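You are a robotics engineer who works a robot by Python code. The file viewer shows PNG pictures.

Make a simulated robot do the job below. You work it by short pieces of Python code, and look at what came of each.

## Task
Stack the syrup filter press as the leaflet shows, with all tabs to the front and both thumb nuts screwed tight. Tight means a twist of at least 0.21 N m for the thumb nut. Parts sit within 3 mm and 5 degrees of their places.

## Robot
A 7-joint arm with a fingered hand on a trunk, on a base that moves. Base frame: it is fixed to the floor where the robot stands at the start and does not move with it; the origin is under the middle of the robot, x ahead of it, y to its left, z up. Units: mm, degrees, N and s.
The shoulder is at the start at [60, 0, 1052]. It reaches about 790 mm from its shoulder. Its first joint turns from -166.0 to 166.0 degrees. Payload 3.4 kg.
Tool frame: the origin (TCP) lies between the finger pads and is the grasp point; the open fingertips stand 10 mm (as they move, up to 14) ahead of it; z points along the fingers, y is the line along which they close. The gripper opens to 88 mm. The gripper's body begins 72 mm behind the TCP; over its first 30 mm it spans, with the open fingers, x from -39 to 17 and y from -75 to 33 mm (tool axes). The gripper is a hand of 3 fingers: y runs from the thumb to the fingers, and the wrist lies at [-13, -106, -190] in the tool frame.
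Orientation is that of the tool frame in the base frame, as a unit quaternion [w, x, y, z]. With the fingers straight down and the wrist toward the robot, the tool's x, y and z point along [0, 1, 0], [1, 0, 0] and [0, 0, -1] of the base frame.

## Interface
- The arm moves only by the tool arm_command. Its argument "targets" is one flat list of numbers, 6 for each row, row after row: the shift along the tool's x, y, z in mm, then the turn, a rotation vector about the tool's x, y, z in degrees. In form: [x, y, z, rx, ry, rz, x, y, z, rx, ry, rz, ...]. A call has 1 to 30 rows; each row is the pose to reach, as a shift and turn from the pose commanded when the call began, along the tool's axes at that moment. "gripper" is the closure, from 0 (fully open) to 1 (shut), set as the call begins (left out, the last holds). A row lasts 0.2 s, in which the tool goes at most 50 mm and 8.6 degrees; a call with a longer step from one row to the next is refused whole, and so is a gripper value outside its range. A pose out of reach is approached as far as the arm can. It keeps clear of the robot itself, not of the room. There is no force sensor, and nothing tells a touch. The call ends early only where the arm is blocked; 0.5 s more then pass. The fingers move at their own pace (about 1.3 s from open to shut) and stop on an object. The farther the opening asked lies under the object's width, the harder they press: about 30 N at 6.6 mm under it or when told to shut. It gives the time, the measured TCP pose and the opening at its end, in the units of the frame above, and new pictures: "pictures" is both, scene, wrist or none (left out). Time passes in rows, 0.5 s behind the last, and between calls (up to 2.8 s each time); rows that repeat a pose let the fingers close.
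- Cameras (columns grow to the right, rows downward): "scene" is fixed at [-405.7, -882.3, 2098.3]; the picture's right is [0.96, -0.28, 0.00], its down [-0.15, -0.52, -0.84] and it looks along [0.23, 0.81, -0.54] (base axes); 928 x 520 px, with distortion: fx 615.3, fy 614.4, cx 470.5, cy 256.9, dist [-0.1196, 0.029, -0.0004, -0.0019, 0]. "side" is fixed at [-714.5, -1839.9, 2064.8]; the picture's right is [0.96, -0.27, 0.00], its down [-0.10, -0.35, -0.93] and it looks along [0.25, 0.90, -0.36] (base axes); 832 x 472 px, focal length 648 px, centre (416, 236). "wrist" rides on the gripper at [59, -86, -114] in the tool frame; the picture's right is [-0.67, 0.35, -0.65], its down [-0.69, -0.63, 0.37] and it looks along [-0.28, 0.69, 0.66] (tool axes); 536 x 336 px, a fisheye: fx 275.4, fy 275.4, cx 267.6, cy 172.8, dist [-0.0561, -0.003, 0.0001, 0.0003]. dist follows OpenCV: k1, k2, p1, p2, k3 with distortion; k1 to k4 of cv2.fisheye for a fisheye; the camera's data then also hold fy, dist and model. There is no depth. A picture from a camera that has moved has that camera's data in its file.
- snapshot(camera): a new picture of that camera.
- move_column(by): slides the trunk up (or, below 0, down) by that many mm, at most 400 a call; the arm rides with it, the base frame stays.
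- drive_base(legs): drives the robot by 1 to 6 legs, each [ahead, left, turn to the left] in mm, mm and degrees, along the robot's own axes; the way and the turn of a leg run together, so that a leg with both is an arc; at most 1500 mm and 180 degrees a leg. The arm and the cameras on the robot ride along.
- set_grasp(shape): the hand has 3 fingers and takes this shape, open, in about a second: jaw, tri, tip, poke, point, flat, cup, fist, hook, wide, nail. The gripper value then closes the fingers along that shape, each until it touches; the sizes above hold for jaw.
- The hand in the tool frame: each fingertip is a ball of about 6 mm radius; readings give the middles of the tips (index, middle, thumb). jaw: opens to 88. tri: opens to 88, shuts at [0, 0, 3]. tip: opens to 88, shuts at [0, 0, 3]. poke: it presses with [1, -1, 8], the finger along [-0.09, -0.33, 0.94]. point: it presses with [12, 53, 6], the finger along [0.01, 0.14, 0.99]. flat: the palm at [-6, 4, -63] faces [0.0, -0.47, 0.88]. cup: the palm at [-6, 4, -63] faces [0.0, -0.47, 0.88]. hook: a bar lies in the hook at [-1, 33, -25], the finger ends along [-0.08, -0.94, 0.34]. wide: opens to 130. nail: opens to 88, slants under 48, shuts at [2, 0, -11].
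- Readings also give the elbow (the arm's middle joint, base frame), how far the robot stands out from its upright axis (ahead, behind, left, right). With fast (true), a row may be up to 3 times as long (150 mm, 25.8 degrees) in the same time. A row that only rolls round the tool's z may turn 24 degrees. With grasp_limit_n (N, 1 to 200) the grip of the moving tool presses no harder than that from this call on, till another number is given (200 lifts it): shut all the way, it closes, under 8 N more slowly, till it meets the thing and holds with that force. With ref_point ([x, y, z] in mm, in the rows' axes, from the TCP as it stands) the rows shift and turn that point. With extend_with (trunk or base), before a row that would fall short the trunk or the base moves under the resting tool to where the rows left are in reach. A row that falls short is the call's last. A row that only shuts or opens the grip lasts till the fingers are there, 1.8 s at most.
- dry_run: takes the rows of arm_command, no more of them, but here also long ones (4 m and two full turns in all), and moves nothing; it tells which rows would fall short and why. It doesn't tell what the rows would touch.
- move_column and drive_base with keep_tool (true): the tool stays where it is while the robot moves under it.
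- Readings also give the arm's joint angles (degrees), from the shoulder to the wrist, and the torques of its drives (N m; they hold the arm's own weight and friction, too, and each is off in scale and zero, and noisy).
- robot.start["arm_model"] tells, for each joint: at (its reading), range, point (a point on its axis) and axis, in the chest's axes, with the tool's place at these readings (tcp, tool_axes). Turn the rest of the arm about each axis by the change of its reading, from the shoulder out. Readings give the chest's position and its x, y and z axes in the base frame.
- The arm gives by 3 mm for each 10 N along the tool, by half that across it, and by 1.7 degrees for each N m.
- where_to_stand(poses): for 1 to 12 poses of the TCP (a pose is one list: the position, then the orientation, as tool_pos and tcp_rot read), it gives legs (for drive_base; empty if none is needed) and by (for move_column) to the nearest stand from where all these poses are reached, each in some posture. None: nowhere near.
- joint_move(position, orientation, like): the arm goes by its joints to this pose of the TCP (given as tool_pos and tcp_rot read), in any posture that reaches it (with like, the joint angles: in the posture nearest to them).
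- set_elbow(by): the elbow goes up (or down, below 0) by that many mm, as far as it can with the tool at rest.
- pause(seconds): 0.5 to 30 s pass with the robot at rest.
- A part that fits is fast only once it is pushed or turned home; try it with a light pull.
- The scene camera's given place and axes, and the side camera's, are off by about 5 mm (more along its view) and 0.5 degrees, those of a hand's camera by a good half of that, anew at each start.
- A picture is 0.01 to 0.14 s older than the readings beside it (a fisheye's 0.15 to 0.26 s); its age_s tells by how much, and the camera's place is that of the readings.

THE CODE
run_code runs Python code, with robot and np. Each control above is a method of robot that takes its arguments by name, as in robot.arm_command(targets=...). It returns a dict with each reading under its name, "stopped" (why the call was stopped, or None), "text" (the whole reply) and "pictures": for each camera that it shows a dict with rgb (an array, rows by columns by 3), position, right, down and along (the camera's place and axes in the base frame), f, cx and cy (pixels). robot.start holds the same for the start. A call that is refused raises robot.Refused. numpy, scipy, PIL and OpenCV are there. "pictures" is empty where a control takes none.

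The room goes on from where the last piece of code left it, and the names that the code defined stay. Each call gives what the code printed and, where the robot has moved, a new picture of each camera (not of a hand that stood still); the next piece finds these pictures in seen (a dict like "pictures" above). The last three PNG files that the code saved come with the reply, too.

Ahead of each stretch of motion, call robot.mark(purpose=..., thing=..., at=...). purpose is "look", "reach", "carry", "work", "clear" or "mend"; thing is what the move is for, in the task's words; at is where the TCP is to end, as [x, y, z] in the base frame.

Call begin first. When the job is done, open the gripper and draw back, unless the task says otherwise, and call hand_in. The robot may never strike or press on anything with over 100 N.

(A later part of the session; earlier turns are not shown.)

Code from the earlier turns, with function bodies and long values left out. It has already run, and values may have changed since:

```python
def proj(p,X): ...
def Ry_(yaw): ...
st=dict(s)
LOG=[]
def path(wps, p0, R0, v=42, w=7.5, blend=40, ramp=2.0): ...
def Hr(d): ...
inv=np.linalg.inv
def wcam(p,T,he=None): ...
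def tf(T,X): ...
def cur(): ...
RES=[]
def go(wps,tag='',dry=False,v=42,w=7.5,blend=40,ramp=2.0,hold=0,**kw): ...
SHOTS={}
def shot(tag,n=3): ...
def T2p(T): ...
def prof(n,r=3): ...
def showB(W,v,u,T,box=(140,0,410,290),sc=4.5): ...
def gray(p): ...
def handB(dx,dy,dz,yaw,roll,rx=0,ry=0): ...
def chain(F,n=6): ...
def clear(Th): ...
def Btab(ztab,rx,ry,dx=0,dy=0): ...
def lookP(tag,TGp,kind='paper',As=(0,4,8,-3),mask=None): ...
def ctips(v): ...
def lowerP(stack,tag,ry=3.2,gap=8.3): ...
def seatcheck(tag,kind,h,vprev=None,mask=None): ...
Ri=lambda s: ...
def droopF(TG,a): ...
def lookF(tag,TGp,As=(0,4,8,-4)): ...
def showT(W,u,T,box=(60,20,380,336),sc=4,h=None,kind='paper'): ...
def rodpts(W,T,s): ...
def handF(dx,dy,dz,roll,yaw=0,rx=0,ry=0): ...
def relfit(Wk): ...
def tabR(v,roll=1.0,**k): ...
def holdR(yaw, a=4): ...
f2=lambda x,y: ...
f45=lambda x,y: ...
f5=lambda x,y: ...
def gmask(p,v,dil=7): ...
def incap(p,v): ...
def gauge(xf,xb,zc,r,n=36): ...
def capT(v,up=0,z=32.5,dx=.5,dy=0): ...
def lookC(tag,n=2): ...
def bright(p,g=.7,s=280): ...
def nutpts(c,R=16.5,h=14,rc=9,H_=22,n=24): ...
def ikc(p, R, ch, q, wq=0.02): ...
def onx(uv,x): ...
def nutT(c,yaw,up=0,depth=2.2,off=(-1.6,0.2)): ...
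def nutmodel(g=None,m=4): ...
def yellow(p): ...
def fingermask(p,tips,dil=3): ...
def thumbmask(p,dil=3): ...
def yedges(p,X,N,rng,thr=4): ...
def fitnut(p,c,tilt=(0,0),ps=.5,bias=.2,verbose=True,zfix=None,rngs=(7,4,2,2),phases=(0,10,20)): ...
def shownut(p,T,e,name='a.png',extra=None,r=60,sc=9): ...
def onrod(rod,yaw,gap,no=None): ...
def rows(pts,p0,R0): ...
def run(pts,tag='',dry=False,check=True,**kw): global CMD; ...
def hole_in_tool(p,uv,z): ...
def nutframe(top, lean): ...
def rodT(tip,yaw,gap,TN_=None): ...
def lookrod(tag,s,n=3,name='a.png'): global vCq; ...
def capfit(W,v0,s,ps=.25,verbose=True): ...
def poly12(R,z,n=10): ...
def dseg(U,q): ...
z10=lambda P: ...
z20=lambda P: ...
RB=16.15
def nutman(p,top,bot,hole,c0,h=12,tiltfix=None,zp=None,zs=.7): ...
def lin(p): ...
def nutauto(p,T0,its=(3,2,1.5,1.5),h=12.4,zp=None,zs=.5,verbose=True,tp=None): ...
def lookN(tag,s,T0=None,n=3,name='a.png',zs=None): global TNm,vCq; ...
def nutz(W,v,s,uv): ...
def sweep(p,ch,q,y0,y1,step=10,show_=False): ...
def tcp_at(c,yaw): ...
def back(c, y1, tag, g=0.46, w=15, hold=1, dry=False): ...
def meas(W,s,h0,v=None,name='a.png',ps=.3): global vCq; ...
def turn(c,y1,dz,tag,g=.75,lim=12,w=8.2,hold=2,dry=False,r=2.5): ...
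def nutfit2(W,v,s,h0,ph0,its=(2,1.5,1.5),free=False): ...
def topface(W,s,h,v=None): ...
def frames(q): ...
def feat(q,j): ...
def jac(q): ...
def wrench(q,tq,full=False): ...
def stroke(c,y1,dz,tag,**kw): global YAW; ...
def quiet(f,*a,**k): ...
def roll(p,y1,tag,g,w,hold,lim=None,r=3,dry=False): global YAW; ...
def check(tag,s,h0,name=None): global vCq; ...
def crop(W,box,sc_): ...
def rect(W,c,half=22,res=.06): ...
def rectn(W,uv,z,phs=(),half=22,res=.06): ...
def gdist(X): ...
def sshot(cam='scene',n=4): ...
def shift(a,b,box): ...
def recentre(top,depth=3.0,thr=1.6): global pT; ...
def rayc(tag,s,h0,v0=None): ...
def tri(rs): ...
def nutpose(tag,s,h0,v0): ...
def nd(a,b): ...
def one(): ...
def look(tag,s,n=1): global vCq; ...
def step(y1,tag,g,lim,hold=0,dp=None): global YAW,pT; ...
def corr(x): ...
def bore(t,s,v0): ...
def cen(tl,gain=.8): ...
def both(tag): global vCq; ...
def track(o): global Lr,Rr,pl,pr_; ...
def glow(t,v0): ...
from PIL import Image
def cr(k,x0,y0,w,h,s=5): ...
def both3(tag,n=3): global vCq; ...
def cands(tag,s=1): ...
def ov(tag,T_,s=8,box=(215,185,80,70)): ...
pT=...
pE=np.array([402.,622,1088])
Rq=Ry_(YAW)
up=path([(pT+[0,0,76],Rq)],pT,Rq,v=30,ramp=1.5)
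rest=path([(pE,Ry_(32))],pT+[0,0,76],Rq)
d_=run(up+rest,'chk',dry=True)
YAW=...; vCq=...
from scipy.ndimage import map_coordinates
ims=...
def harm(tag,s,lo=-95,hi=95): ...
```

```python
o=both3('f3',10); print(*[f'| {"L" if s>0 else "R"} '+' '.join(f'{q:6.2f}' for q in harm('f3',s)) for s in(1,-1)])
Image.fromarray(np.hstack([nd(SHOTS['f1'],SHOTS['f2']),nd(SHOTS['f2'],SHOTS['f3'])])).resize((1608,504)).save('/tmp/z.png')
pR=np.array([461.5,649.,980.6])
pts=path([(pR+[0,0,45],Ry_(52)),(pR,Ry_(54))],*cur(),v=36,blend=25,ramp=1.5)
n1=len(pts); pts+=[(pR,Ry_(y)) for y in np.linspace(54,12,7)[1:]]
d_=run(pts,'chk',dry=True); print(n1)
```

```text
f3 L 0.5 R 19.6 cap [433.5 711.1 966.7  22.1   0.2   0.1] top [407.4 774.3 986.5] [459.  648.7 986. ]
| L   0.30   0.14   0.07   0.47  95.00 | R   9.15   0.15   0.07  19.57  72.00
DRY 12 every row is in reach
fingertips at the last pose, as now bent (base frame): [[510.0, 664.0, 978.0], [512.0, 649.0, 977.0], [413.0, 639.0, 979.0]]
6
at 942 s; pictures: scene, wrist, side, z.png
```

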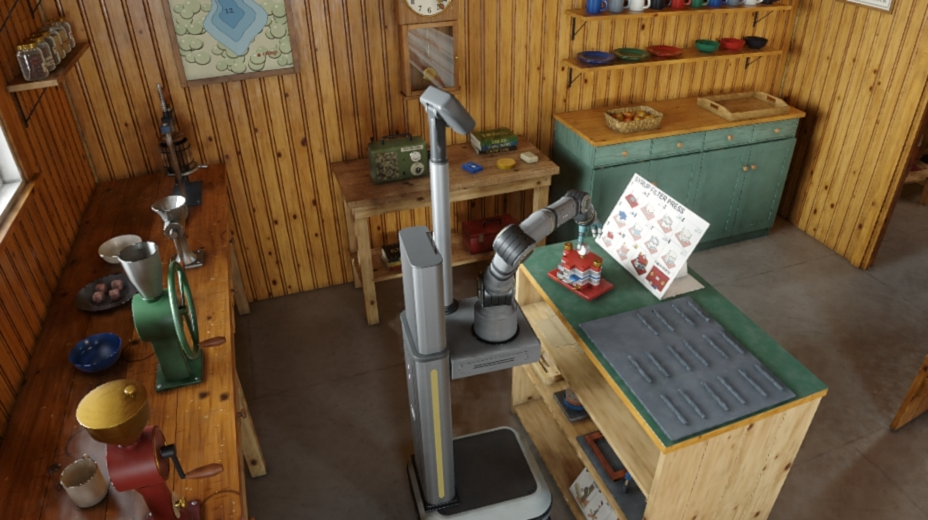

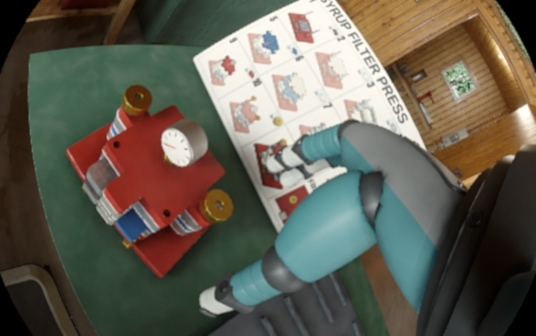

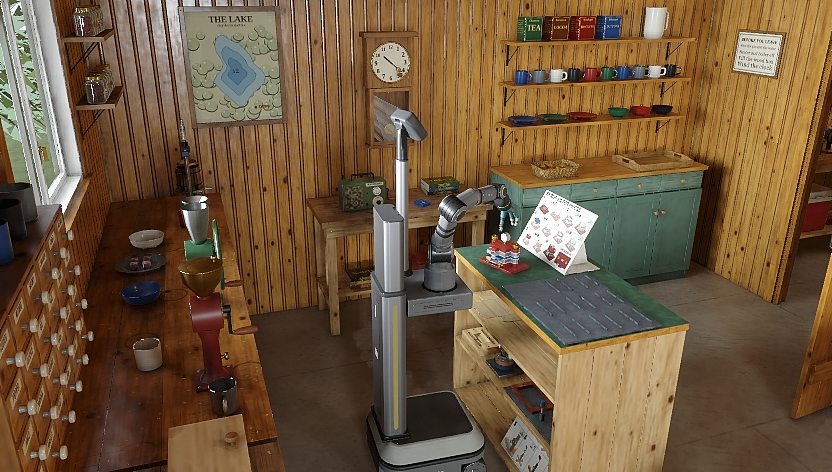

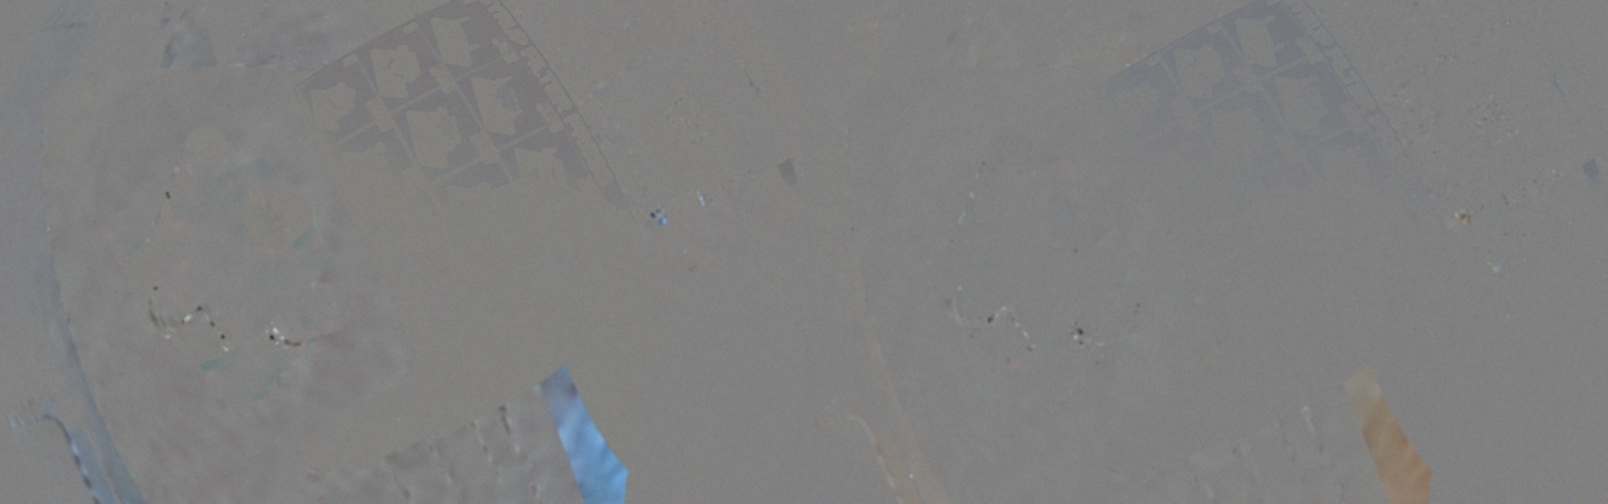

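```python
pT=pR.copy()
robot.mark(purpose="mend", thing="thumb nut", at=[float(x) for x in pT])
quiet(go,[(pR+[0,0,45],Ry_(52)),(pR,Ry_(54))],'toR5',gripper=.48,v=32,blend=25,ramp=1.5,hold=1); YAW=54
print(st['clock'],RES[-1][1].round(1),st['grip_width'],st['joint angles'])
vCq=np.array([436,711.2,965.3,22.4,0,0])
top,tl,ph=look('g0',-1,2)
if np.linalg.norm(top[:2]-pT[:2])<4.5:
    pT=np.r_[.65*top[:2]+.35*pT[:2],980.8]
    x=roll(pT,16,'turnR14',.75,8,3,12,r=2)
    top,tl,ph=look('g1',-1,1); o=both3('g2',2)
```

```text
944.0 [ 1.4  2.7 -1.4 -0.2  0.2 -0. ] 45.1 [-117.8, -42.6, -91.8, 113.1, -33.6, 36.4, -18.8]
    g0 cap [434.6 708.7 964.7  22.1   0.3  -0.2] phase 6.9 top [460.3 646.3 983.9] tool [-0.6 -2.9 -3.3]
turnR14 t 946.4 dev [-0.9  5.1  0.   0.3 -0.1  0.4] w 25.9 F [ 7.3 -6.1 -5.2] Mz -0.27 J7 0.01 q [-116.   -8.  -96.  122.  -24.   21.   21.]
    g1 cap [436.9 707.3 965.3  21.6   0.1  -0. ] phase 9.5 top [461.8 644.8 984.7] tool [-2.6  0.4 -3.9]
g2 L 0.6 R 10.1 cap [436.7 707.3 965.3  21.7   0.1   0. ] top [411.4 771.7 983.8] [461.8 644.9 984.8]
at 947 s; pictures: scene, wrist, side
```

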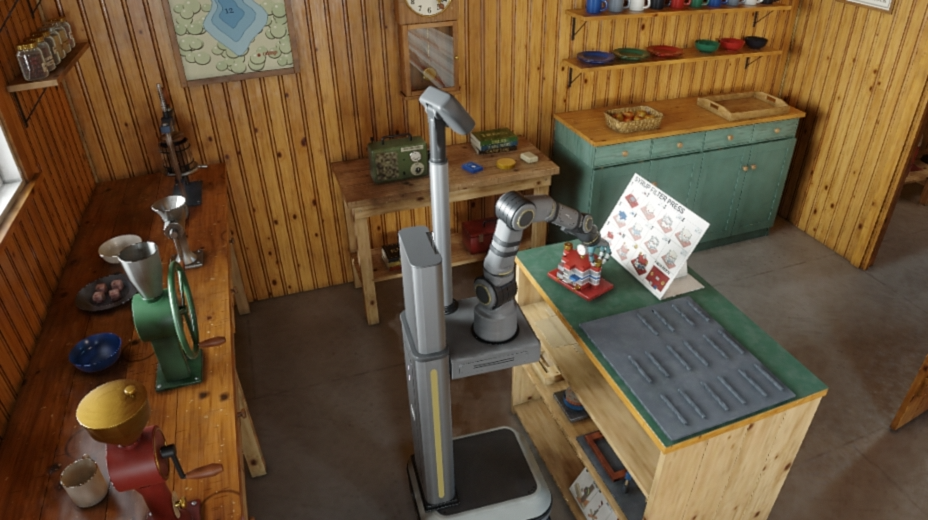

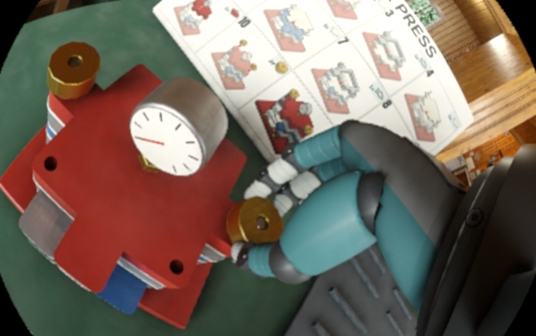

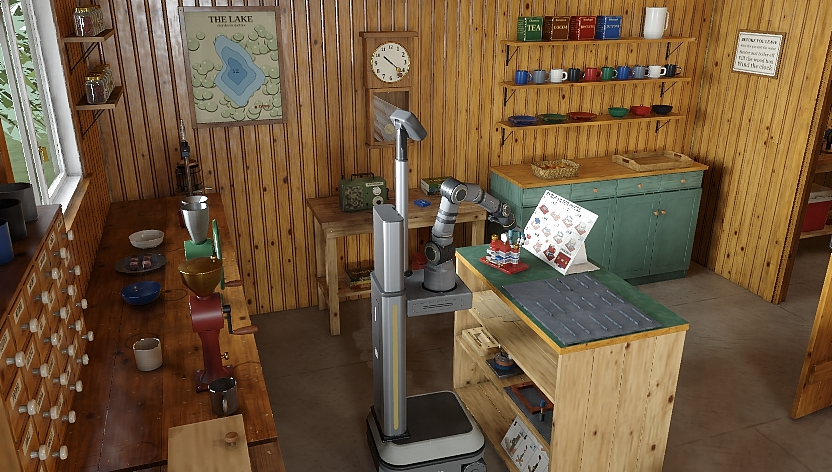

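```python
W=shot('g3',6); M=Hr(st); W2=wcam(dict(W),M); W2['T']=M; SHOTS['g3m']=W2
d0=[e_ for e_ in LOG if e_[0]=='toR5'][-1][1]; M0=Hr(d0); W2=wcam(dict(SHOTS['g0']),M0); W2['T']=M0; SHOTS['g0m']=W2
ims=[]
for k in('g0m','g3m'):
    for s in(1,-1):
        T_,v=nutpose(k,s,19.6,vCq); print(k,s,v.round(1),T_[:3,3].round(1),round((T2p(T_)[3]-v[3])%30,1),tf(inv(SHOTS[k]['T']),T_[:3,3])[0].round(1))
    c=cands(k,-1); print([(float(x[0]),float(x[1]),x[2]) for x in c]); b=min(c,key=lambda x:x[0]); ims.append(np.vstack([ov(k,None,7),ov(k,b[3],7)]))
Image.fromarray(np.hstack(ims)).save('/tmp/x1.png')
Image.fromarray(nd(SHOTS['g2'],SHOTS['g3'])).resize((1072,672)).save('/tmp/z.png')
print(st['fingertips'],pT)
```

```text
g0m 1 [436.  711.4 963.2  22.1   0.2   0. ] [409.9 774.7 982.8] 28.1 [115.2  68.4  -3.9]
g0m -1 [436.  711.4 963.2  22.1   0.2   0. ] [461.7 649.  982.5] 6.6 [-0.6 -2.9 -3.2]
[(0.098, 10.1, 23), (0.102, 10.1, 23), (0.12, 6.3, 24), (0.094, 6.2, 24)]
g3m 1 [435.5 712.3 965.6  22.1   0.4  -0.2] [409.7 776.3 984.6] 0.6 [133.1 -13.1  -3.2]
g3m -1 [435.5 712.3 965.6  22.1   0.4  -0.2] [461.  649.9 984.7] 10.4 [-2.6  0.5 -3.9]
[(0.102, 9.0, 17), (0.068, 10.0, 17), (0.082, 13.5, 19), (0.139, 2.8, 20)]
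[[7.1, 17.3, 3.5], [-9.4, 19.8, 3.0], [-3.1, -17.6, 2.1]] [460.69 647.23 980.8 ]
at 947 s; pictures: x1.png, z.png
```

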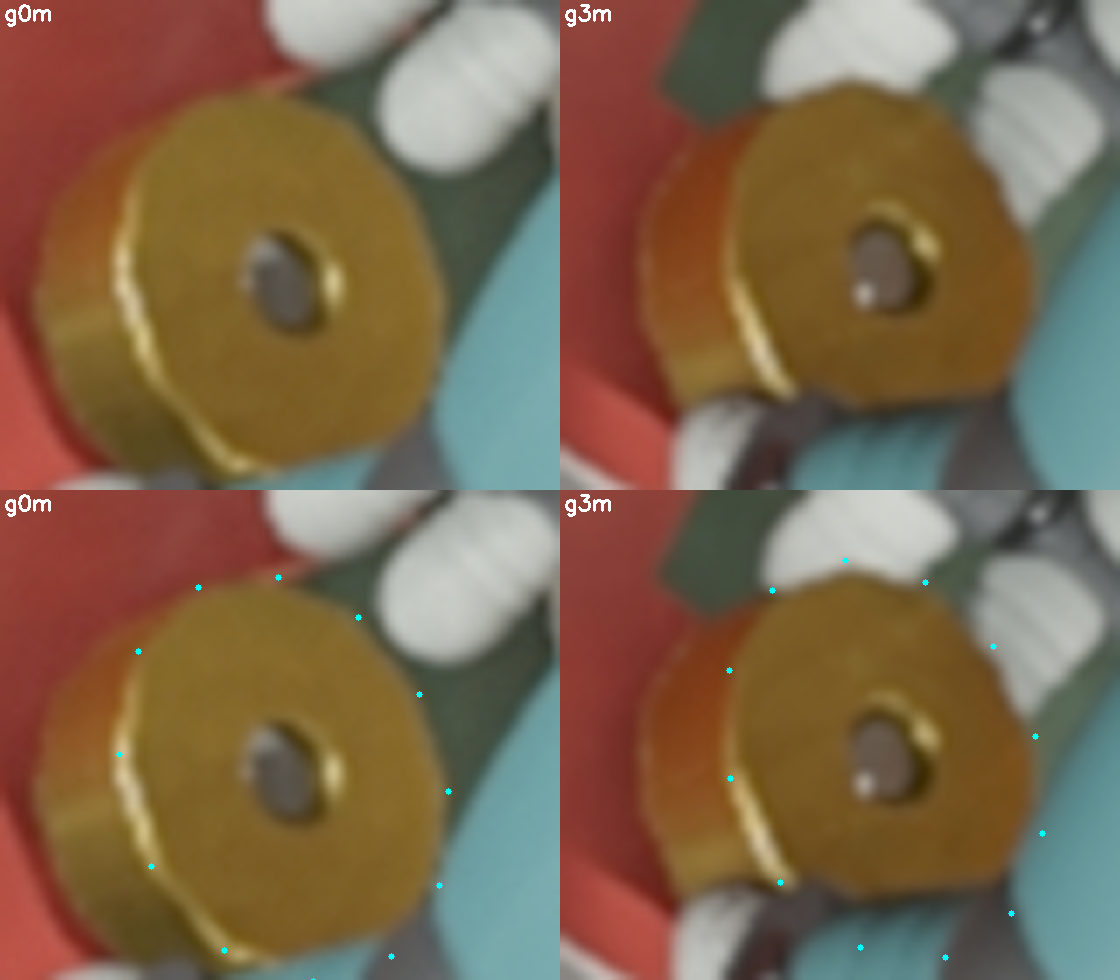

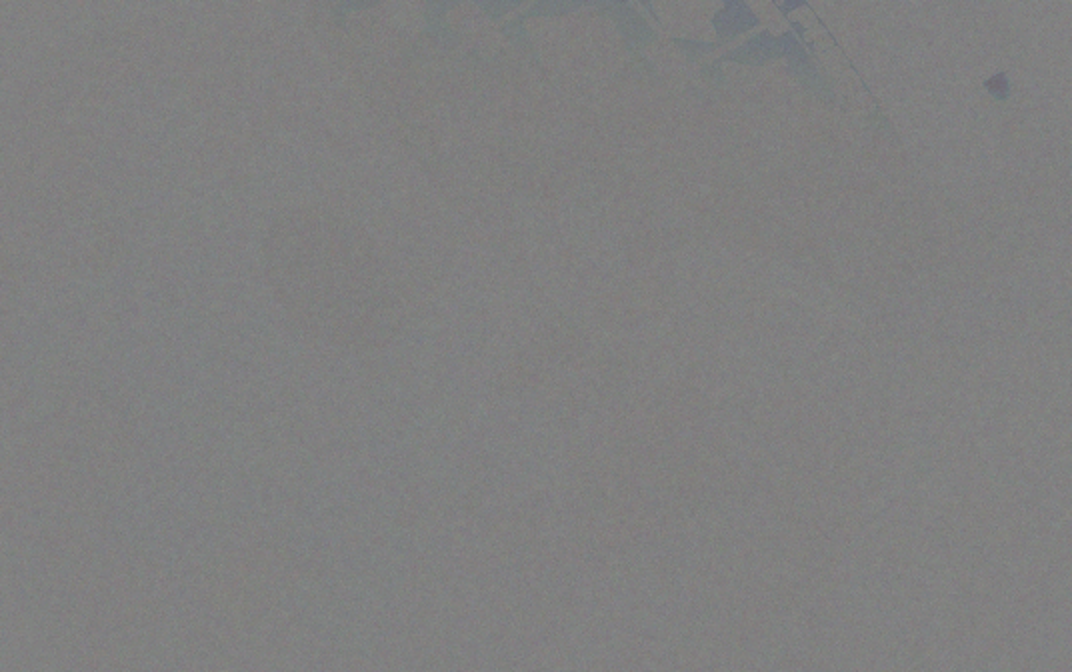

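```python
pN=np.array([461.5,649.3,980.8])
robot.mark(purpose="mend", thing="thumb nut", at=[float(x) for x in pN])
quiet(run,[(np.array([461.,649.5,980.8]),Ry_(20)),(np.array([461.2,650.,980.8]),Ry_(23))],'easeR'); 
x,sd,_=wrench(np.array(st['joint angles']),st['joint torques']); print(st['clock'],RES[-1][1].round(1),x.round(2))
p_=cur()[0]; pts=[(p_,Ry_(23))]*2+[(p_+(pN-p_)*u,Ry_(23+39*u)) for u in prof(6,2)]+[(pN,Ry_(62))]
quiet(run,pts,'backR14',gripper=.5); YAW=62; pT=pN.copy()
print(st['clock'],RES[-1][1].round(1),st['grip_width'],st['joint angles'])
def lookm(tag,s,n=2):
    W=shot(tag,n); M=Hr(st); W2=wcam(dict(W),M); W2['T']=M; SHOTS[tag]=W2
    T_,v=nutpose(tag,s,19.6,vCq); c=cands(tag,s)
    print('   ',tag,'cap',v.round(1),'top',T_[:3,3].round(1),'tool',tf(inv(M),T_[:3,3])[0].round(1),'phase',round((T2p(T_)[3]-v[3])%30,1),[(float(x[0]),float(x[1])) for x in c]); return T_
T_=lookm('g4',-1,3); T_=lookm('g4',1,1)
```

```text
947.4 [-0.6 -0.7 -0.2  0.1 -0.3 -0.4] [ 1.99 -1.79 -0.11 -0.03  0.02 -0.1 ]
950.5 [ 0.9 -0.2  0.6 -0.2 -0.2 -0.5] 42.7 [-118.8, -49.4, -90.5, 110.6, -35.9, 41.8, -25.8]
    g4 cap [436.3 710.7 965.8  22.    0.2   0. ] top [461.6 648.5 985.2] tool [ 0.4 -0.9 -3.8] phase 6.6 [(0.052, 3.9), (0.073, 3.8), (0.037, 7.3), (0.084, 4.6)]
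    g4 cap [436.4 710.7 965.7  22.    0.2  -0. ] top [410.3 773.7 985.5] tool [105.2  84.6  -4.6] phase 27.5 [(-0.22, 27.8), (-0.179, 26.6), (-0.213, 3.0), (-0.238, 26.6)]
at 951 s; pictures: scene, wrist, side
```

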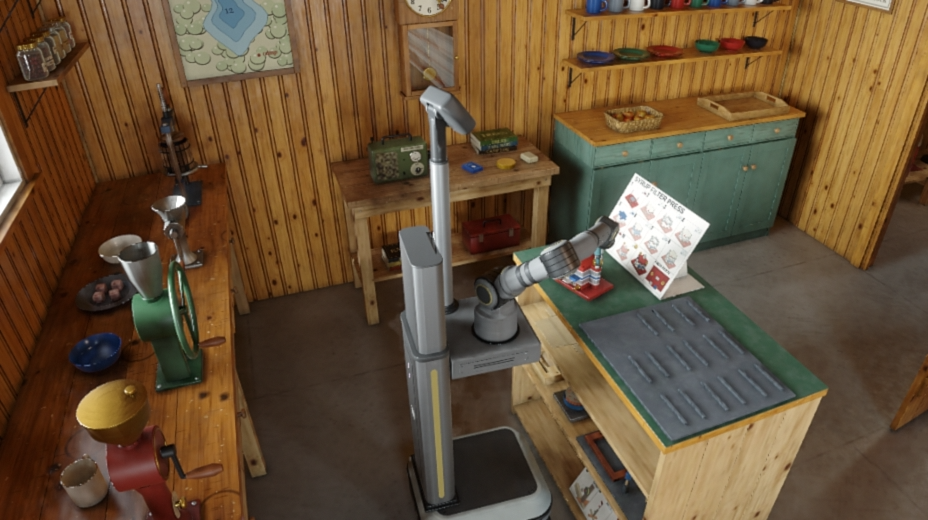

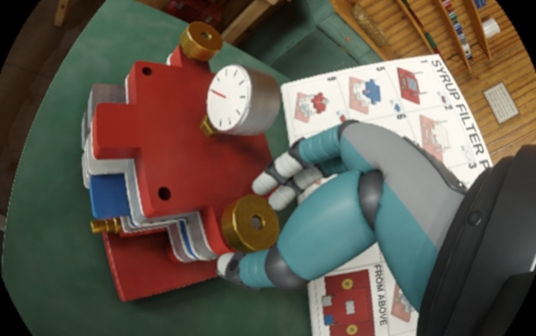

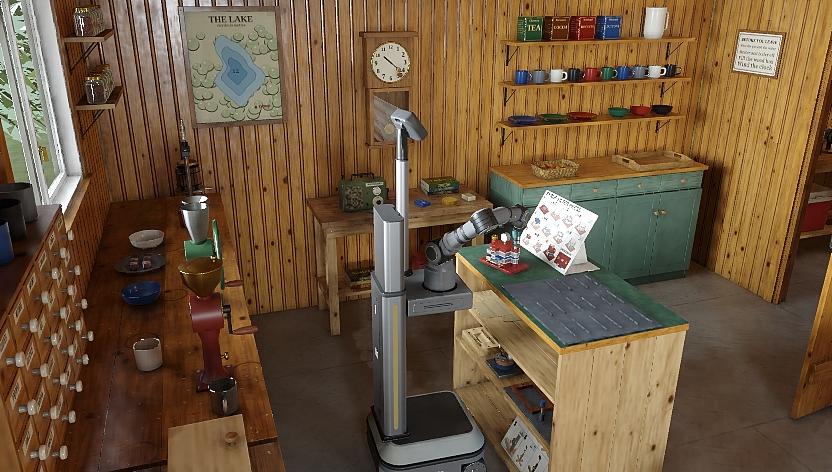

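```python
pT=np.array([461.5,648.7,980.8])
robot.mark(purpose="work", thing="thumb nut", at=[float(x) for x in pT])
x=step(40,'kR1',.79,19,hold=4); print(st['joint angles'],st['joint torques'])
T_=lookm('g5',-1,2); T_=lookm('g5',1,1)
```

```text
kR1 t 953.3 yaw 40 dev [-0.5  1.5  0.4] w 22.4 F [ 4.3 -0.4 -0.6] Mz -0.2 tips [[5.2, 16.7, 2.7], [-8.8, 16.9, 2.1], [-5.0, -17.8, 1.9]]
[-115.0, -31.6, -92.1, 118.2, -33.4, 28.2, -2.7] [0.85, 4.35, 3.5, -6.2, -0.24, -0.91, 0.12]
    g5 cap [436.3 711.3 966.   22.    0.4   0. ] top [461.4 648.6 985.2] tool [-1.5 -0.8 -4. ] phase 28.7 [(0.031, 28.2), (0.066, 27.1), (0.073, 19.6), (0.032, 28.1)]
    g5 cap [436.3 711.3 966.   22.    0.4   0. ] top [410.7 775.6 984.9] tool [128.3  42.3  -3.5] phase 29.1 [(-0.233, 28.7), (-0.23, 28.6), (-0.169, 2.2), (-0.231, 1.2)]
at 953 s; pictures: scene, wrist, side
```

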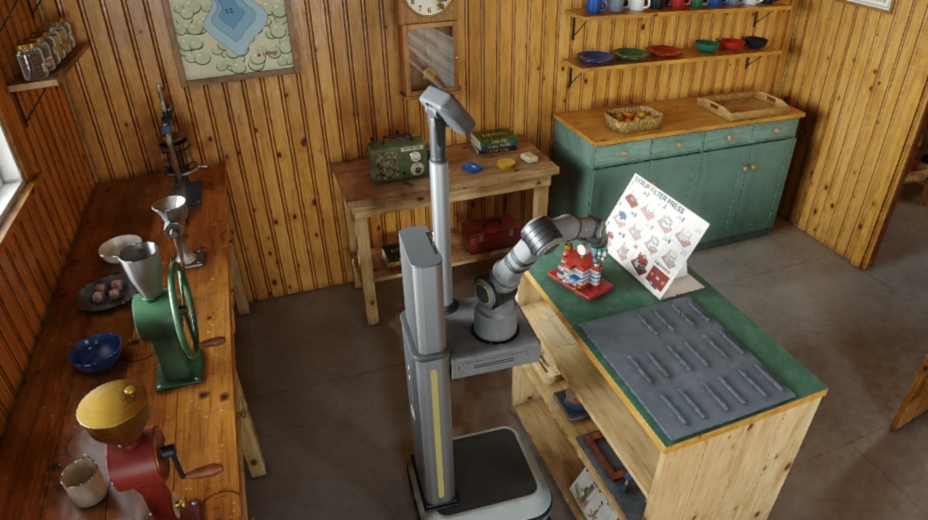

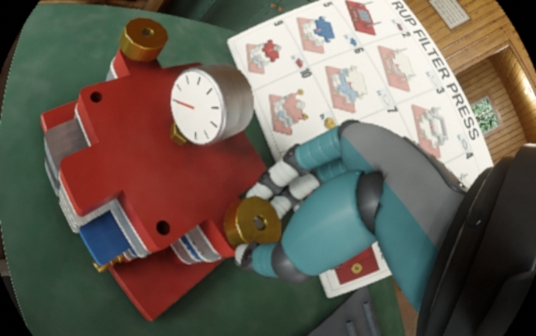

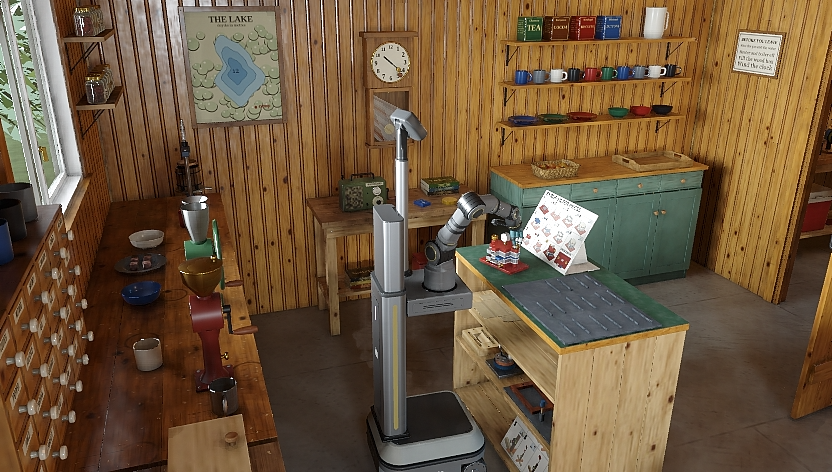

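```python
T_=lookm('g6',-1,2)
pE=np.array([402.,622,1088])
robot.mark(purpose="clear", thing="thumb nut", at=[float(x) for x in pE])
pT=np.array([461.3,649.2,980.8])
quiet(run,[(pT,Ry_(44)),(pT,Ry_(47))],'easeR2'); YAW=47
x,sd,_=wrench(np.array(st['joint angles']),st['joint torques']); print(st['clock'],RES[-1][1].round(1),x.round(2),st['fingertips'])
quiet(run,[(pT,Ry_(YAW))]*3,'relR6',gripper=.48); print(st['clock'])
T_=lookm('g7',-1,2); T_=lookm('g7',1,1)
r=robot.pause(seconds=4); print(r['clock'])
T_=lookm('g8',-1,2); T_=lookm('g8',1,1)
Image.fromarray(np.hstack([SHOTS['g8']['rgb'],nd(SHOTS['g7'],SHOTS['g8'])])).resize((1608,504)).save('/tmp/z.png')
```

```text
g6 cap [436.3 711.3 966.   22.    0.4   0. ] top [461.4 648.6 985.2] tool [-1.5 -0.7 -4. ] phase 27.6 [(0.029, 27.1), (0.07, 27.0), (0.143, 19.0), (0.029, 27.1)]
954.3 [ 0.9 -0.9 -1.2  0.1 -0.1 -0.1] [-1.46  0.83  1.91  0.05  0.01 -0.06] [[5.4, 17.8, 3.2], [-8.8, 16.9, 2.1], [-1.1, -18.2, 2.6]]
956.1
    g7 cap [436.2 711.1 965.   22.4   0.4  -0.1] top [461.5 649.  984.1] tool [-0.3 -0.4 -4.3] phase 26.6 [(0.057, 27.8), (0.06, 27.9), (0.022, 25.4), (0.023, 25.4)]
    g7 cap [436.1 711.1 965.   22.4   0.4  -0.1] top [410.4 775.1 984.3] tool [123.4  56.3  -4.3] phase 3.3 [(-0.15, 2.8), (-0.146, 4.8), (-0.166, 4.2), (-0.133, 4.4)]
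961.6
    g8 cap [436.1 711.1 965.   22.4   0.4  -0.1] top [461.6 648.8 984.1] tool [-0.5 -0.5 -4.3] phase 29.6 [(0.026, 28.9), (0.026, 28.9), (0.07, 26.1), (0.044, 26.7)]
    g8 cap [436.1 711.1 965.   22.4   0.4  -0.1] top [410.2 775.2 984.2] tool [123.6  56.3  -4.2] phase 9.6 [(-0.193, 10.5), (-0.197, 9.5), (-0.183, 10.7), (-0.194, 9.4)]
at 963 s; pictures: scene, wrist, side, z.png
```

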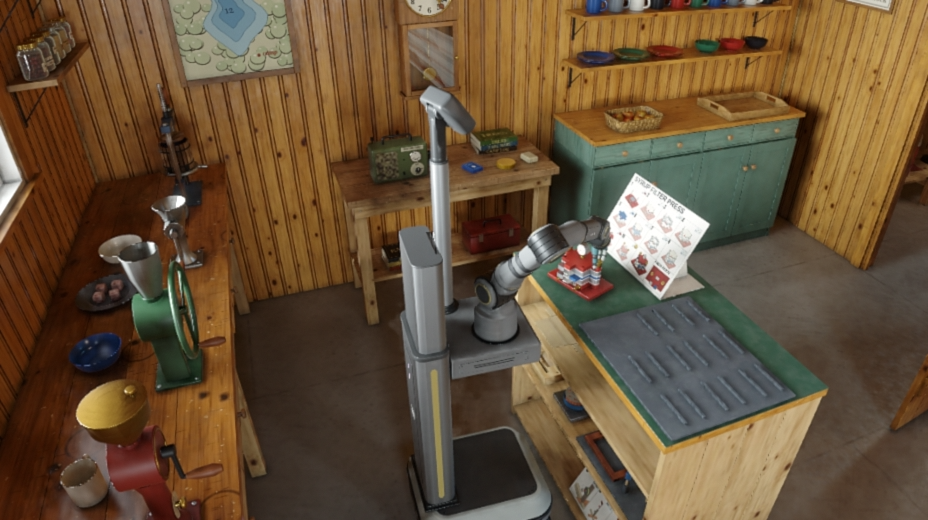

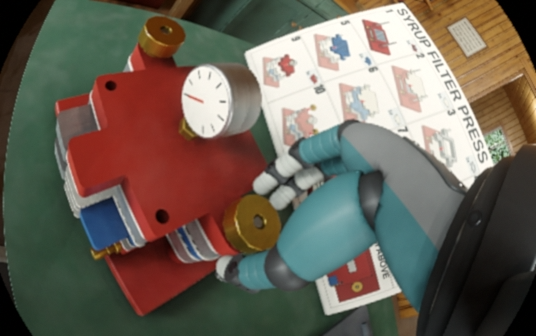

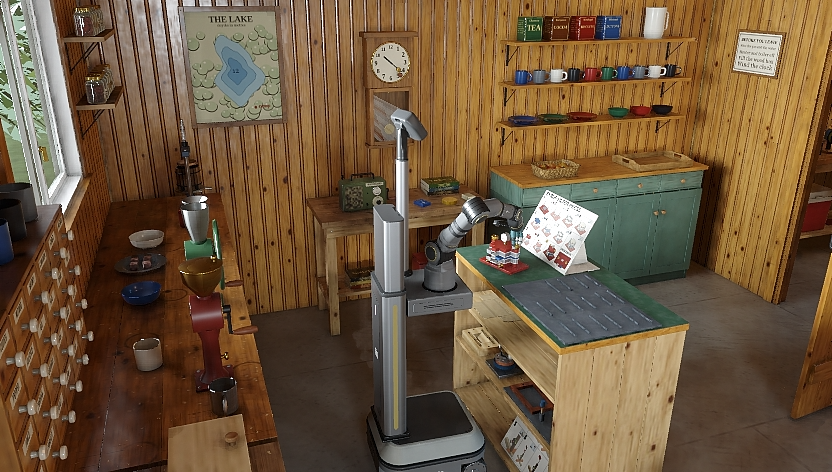

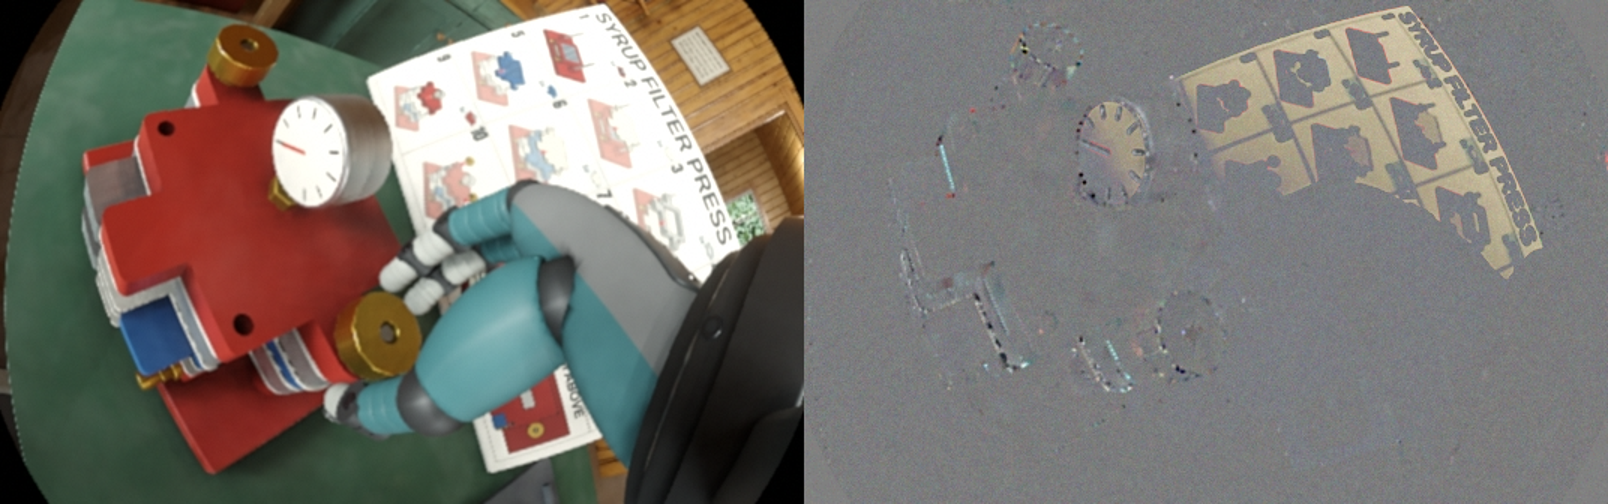

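```python
robot.mark(purpose="mend", thing="thumb nut", at=[float(x) for x in pT])
quiet(run,[(pT,Ry_(YAW))]*6,'holdR',gripper=.75,grasp_limit_n=12); print(st['clock'],st['grip_width'],RES[-1][1].round(1))
T_=lookm('g9',1,1); T_=lookm('g9',-1,1)
r=robot.pause(seconds=1.5); print(r['clock'])
T_=lookm('g10',1,2); T_=lookm('g10',-1,1)
```

```text
964.8 26.0 [ 0.1  0.2 -1.2  0.1 -0.  -0.3]
    g9 cap [436.2 711.2 965.   22.4   0.5  -0.1] top [410.4 775.6 983.9] tool [123.6  56.9  -4.1] phase 9.3 [(-0.172, 10.3), (-0.177, 9.2), (-0.172, 10.3), (-0.177, 9.1)]
    g9 cap [436.2 711.2 965.   22.3   0.5  -0.1] top [461.5 648.6 984.1] tool [-0.6 -0.5 -4.5] phase 28.8 [(0.0, 28.6), (0.011, 29.0), (0.181, 19.5), (0.034, 25.4)]
966.9
    g10 cap [436.2 711.2 965.   22.3   0.4  -0.1] top [409.8 774.5 985. ] tool [123.4  55.7  -5.2] phase 10.8 [(-0.051, 8.5), (-0.113, 10.6), (-0.09, 13.2), (-0.113, 10.6)]
    g10 cap [436.2 711.2 965.   22.4   0.5  -0.1] top [461.6 648.7 984. ] tool [-0.6 -0.4 -4.4] phase 29.0 [(-0.015, 28.8), (-0.011, 28.9), (0.184, 18.6), (0.01, 29.3)]
at 968 s; pictures: scene, wrist, side
```

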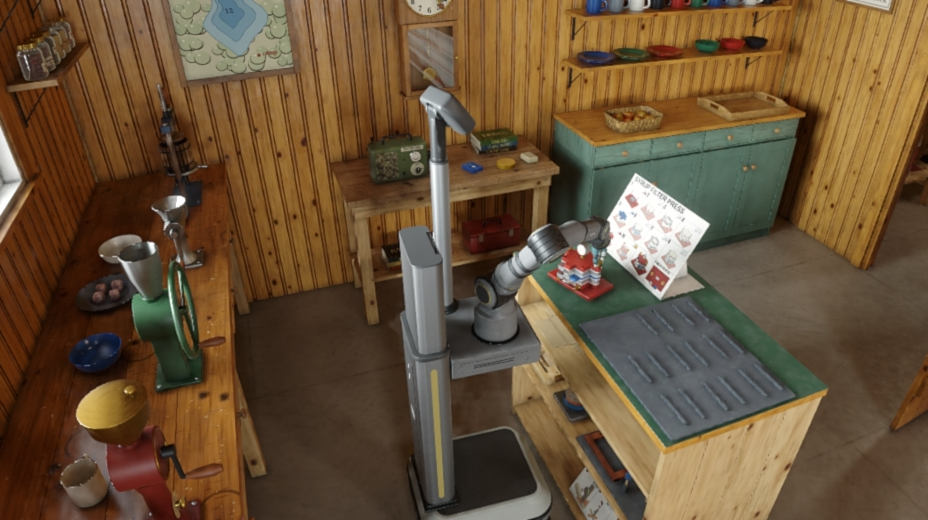

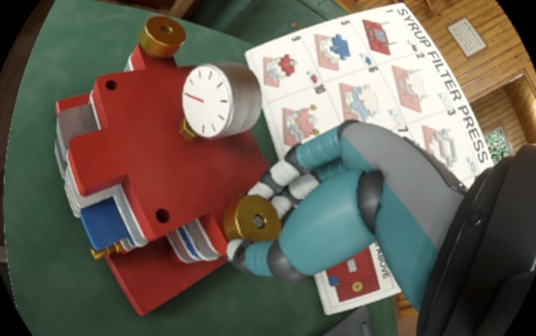

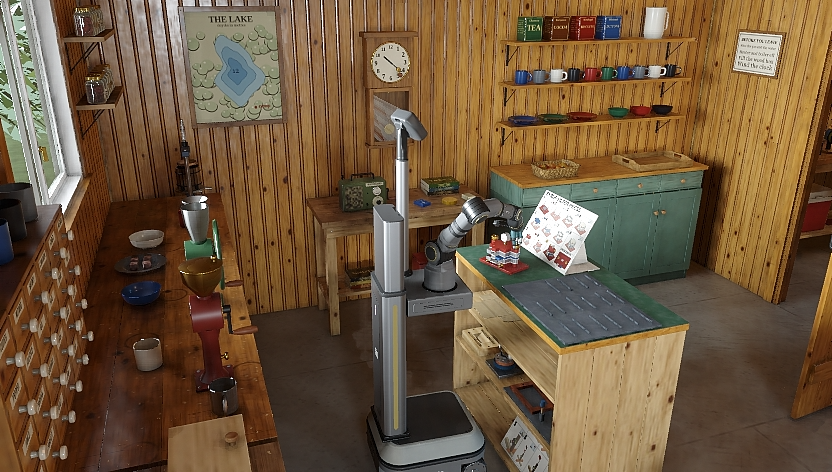

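```python
robot.mark(purpose="clear", thing="thumb nut", at=[float(x) for x in pE])
quiet(run,[(pT,Ry_(YAW))]*3,'relR7',gripper=.48); print(st['clock'],st['grip_width'])
T_=lookm('g11',1,2); T_=lookm('g11',-1,2)
r=robot.pause(seconds=5); print(r['clock'])
T_=lookm('g12',1,2); T_=lookm('g12',-1,2)
Image.fromarray(np.hstack([SHOTS['g12']['rgb'],nd(SHOTS['g11'],SHOTS['g12'])])).resize((1608,504)).save('/tmp/z.png')
```

```text
969.3 45.3
    g11 cap [436.2 711.2 965.   22.4   0.4  -0.1] top [409.9 774.6 984.8] tool [123.4  55.7  -4.8] phase 11.0 [(-0.132, 4.5), (-0.139, 10.9), (-0.135, 11.5), (-0.124, 12.6)]
    g11 cap [436.2 711.2 965.   22.4   0.4  -0.1] top [461.7 648.9 984. ] tool [-0.5 -0.4 -4.2] phase 2.1 [(0.064, 2.1), (0.02, 27.8), (0.014, 27.7), (0.022, 0.7)]
977.4
    g12 cap [436.2 711.3 965.   22.3   0.4  -0.1] top [410.2 774.6 984.6] tool [123.2  55.9  -4.6] phase 25.1 [(-0.175, 23.7), (-0.168, 23.7), (-0.179, 22.7), (-0.179, 22.5)]
    g12 cap [436.2 711.3 965.   22.3   0.4  -0.1] top [461.7 648.6 984.1] tool [-0.6 -0.6 -4.3] phase 2.4 [(0.017, 0.6), (0.029, 0.0), (0.087, 1.4), (0.05, 3.3)]
at 980 s; pictures: scene, wrist, side, z.png
```

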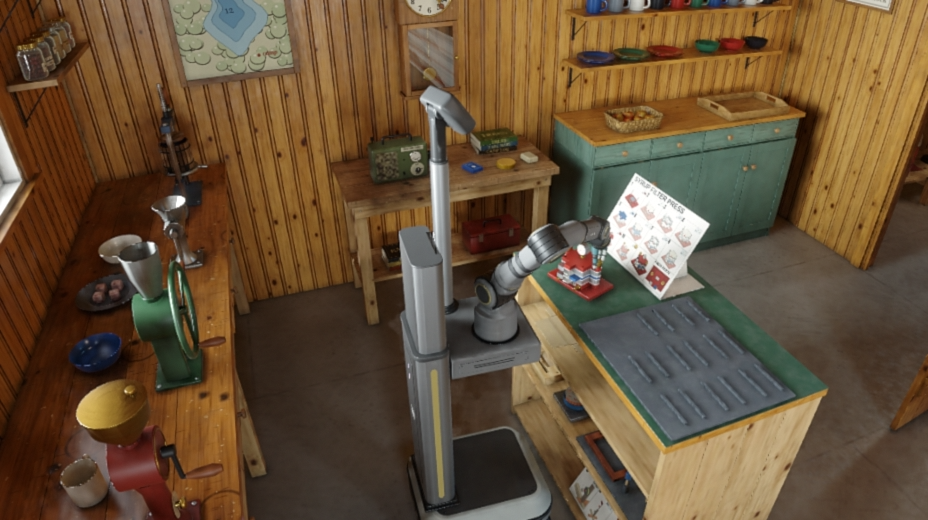

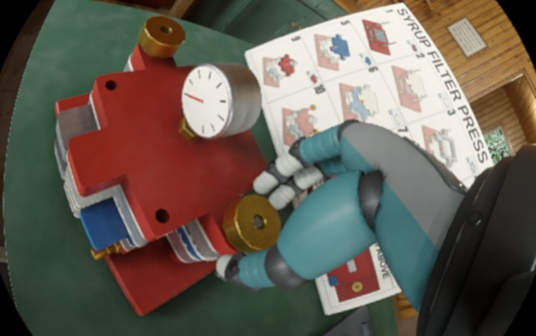

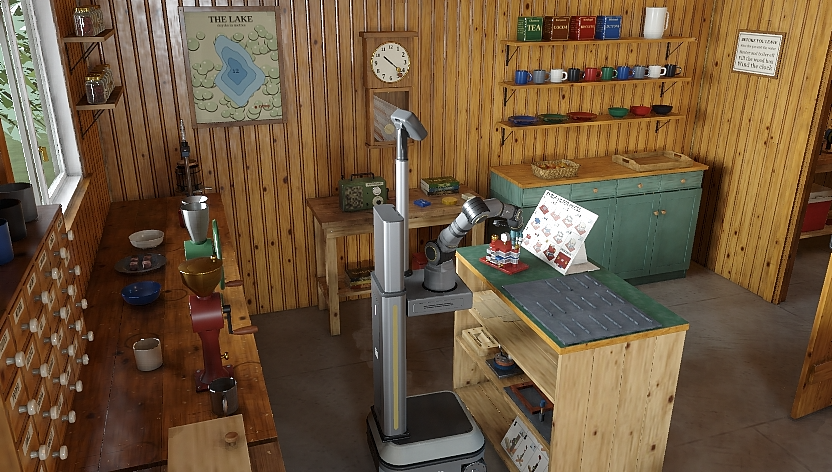

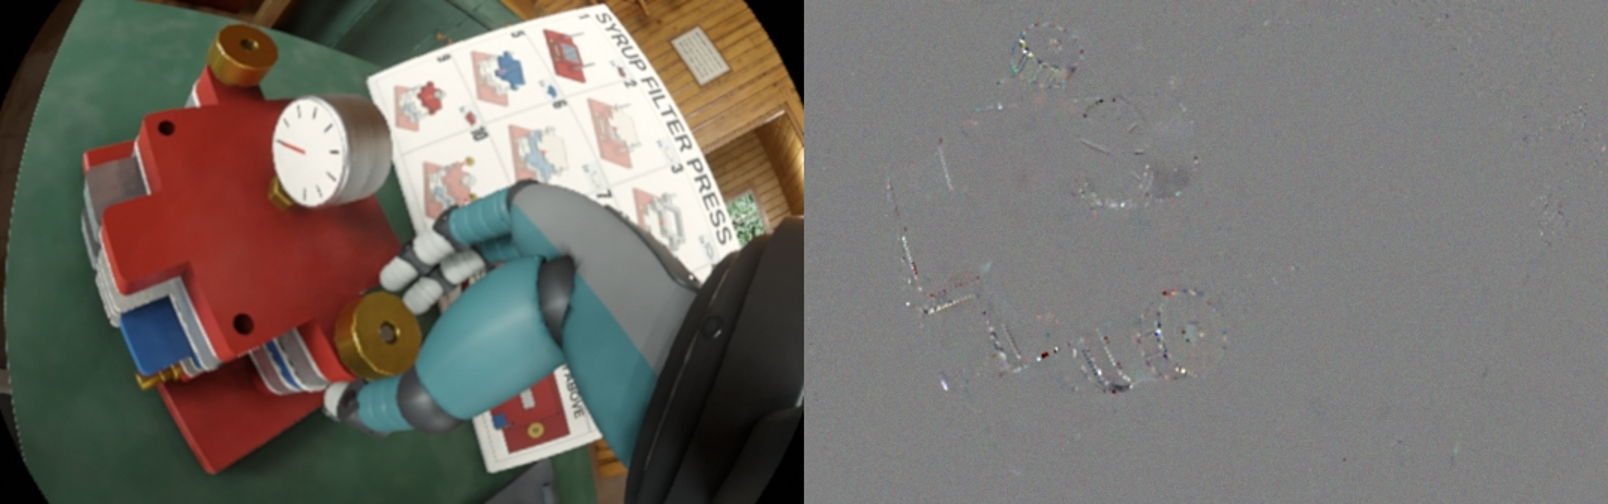

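```python
T_=lookm('i0',-1,1); W=SHOTS['i0']; Tl,v=nutpose('i0',1,19.6,vCq); print('L',round((T2p(Tl)[3]-v[3])%30,1))
pT=np.array([461.5,648.9,980.8])
robot.mark(purpose="mend", thing="thumb nut", at=[float(x) for x in pT])
x=step(30,'kR2',.79,19,hold=3)
T_=lookm('i1',-1,1); Tl,v=nutpose('i1',1,19.6,vCq); print('L',round((T2p(Tl)[3]-v[3])%30,1))
quiet(run,[(pT,Ry_(36))],'easeR3'); YAW=36
pL=np.array([410.3,774.8,981.2])
robot.mark(purpose="mend", thing="thumb nut", at=[float(x) for x in pL])
Rq=Ry_(YAW); pts=[(pT,Rq)]*2+path([(pT+[0,0,88],Rq),(pL+[0,0,88],Ry_(128)),(pL,Ry_(142))],pT,Rq,v=40,w=8.2,blend=16,ramp=1.5); pts+=[pts[-1]]
print(len(pts))
quiet(run,pts,'toL8',gripper=.48); YAW=142; pT=pL.copy()
print(st['clock'],RES[-1][1].round(1),st['grip_width'],st['joint angles'])
T_=lookm('i2',1,1); top=T_[:3,3]
if np.linalg.norm(top[:2]-pT[:2])<4:
    pT=np.r_[(top[:2]+pT[:2])/2,981.2]
    x=roll(pT,70,'turnL18',.75,10,3,12,r=2)
    T_=lookm('i3',1,1)
```

```text
i0 cap [436.2 711.1 965.1  22.3   0.3  -0. ] top [461.5 648.6 984.3] tool [-0.6 -0.7 -4.5] phase 1.6 [(0.009, 1.3), (0.046, 0.2), (0.211, 14.7), (0.034, 0.8)]
L 26.0
kR2 t 986.0 yaw 30 dev [-0.2 -0.6 -0.6] w 17.4 F [ 1.   1.  -0.4] Mz -0.13 tips [[6.6, 14.9, 3.4], [-8.8, 14.5, 3.2], [-6.3, -14.4, 1.1]]
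    i1 cap [435.7 710.9 964.8  22.3   0.5  -0. ] top [460.5 648.1 983.9] tool [ 0.2 -0.8 -3.7] phase 22.7 [(0.138, 30.0), (0.147, 0.1), (0.176, 6.4), (0.117, 0.4)]
L 25.4
21
993.5 [ 1.3 -0.2 -0.2  0.3 -0.1 -0.7] 45.1 [-163.6, -70.7, -91.5, 72.9, -34.2, 89.9, -83.5]
    i2 cap [437.3 712.  964.5  22.5  -0.    0.3] top [411.4 775.9 984. ] tool [-0.9  1.  -3. ] phase 9.0 [(0.053, 10.3), (0.016, 9.1), (0.041, 9.6), (0.028, 10.5)]
turnL18 t 1000.4 dev [-0.2  1.8  0.5 -0.  -0.2 -0.3] w 22.0 F [ 2.2 -0.  -0.3] Mz -0.08 J7 0.03 q [-139.  -40.  -95.  111.  -30.   34.  -19.]
    i3 cap [437.5 712.2 964.5  22.6   1.    0.1] top [410.7 774.8 985.2] tool [-0.8 -2.2 -3.5] phase 17.2 [(0.085, 17.4), (0.154, 16.8), (0.063, 17.2), (0.073, 17.1)]
at 1001 s; pictures: scene, wrist, side
```

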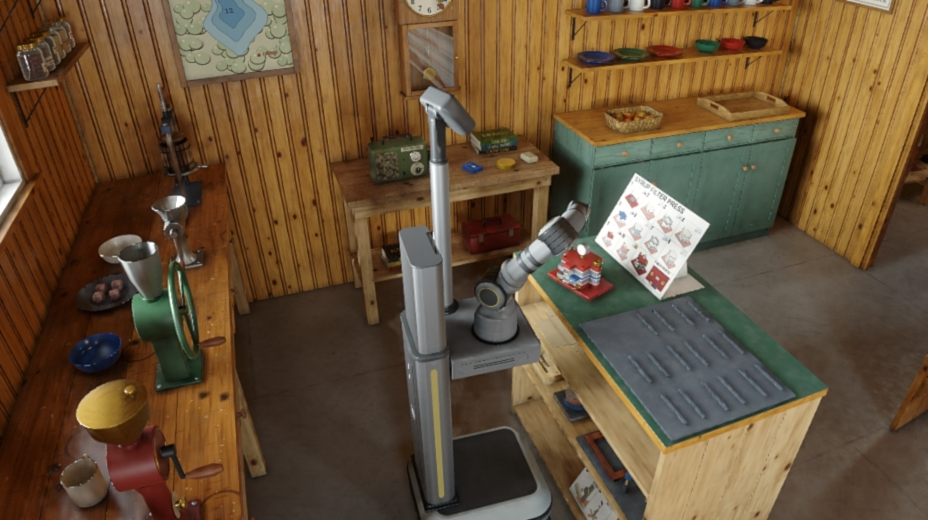

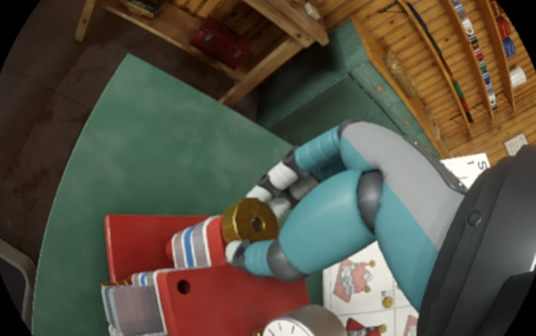

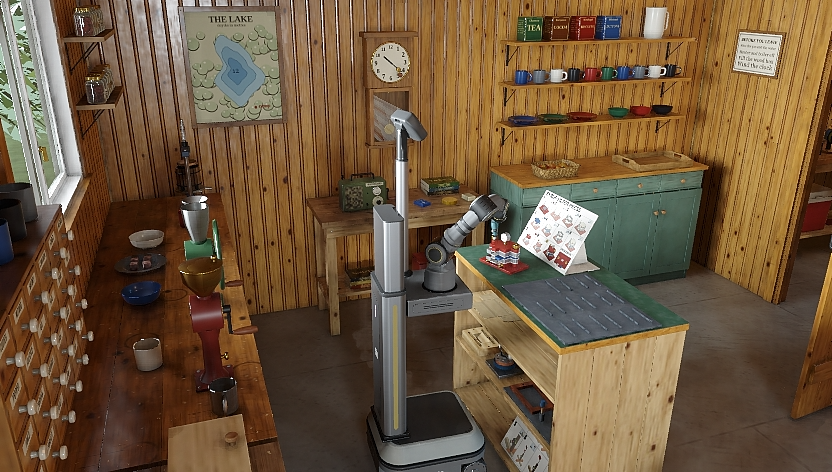

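```python
T_=lookm('i4',1,2); T_=lookm('i5',1,2)
Image.fromarray(np.hstack([SHOTS['i5']['rgb'],nd(SHOTS['i4'],SHOTS['i5'])])).resize((1608,504)).save('/tmp/z.png')
ims=[]
for k,s in(('i1',-1),('i2',1),('i5',1)):
    c=cands(k,s); b=min(c,key=lambda x:x[0]); ims.append(np.vstack([ov(k,None,7),ov(k,b[3],7)]))
Image.fromarray(np.hstack(ims)).save('/tmp/x1.png')
```

```text
i4 cap [436.6 712.1 964.4  22.6   0.9   0.1] top [409.9 774.7 985.1] tool [-0.1 -2.6 -3.4] phase 13.4 [(0.222, 27.9), (0.087, 13.5), (0.084, 13.5), (0.113, 13.6)]
    i5 cap [436.6 712.1 964.3  22.6   1.    0.1] top [409.8 774.7 985.1] tool [-0.1 -2.7 -3.4] phase 13.4 [(0.157, 27.9), (0.109, 13.6), (0.112, 13.6), (0.11, 13.1)]
at 1002 s; pictures: z.png, x1.png
```

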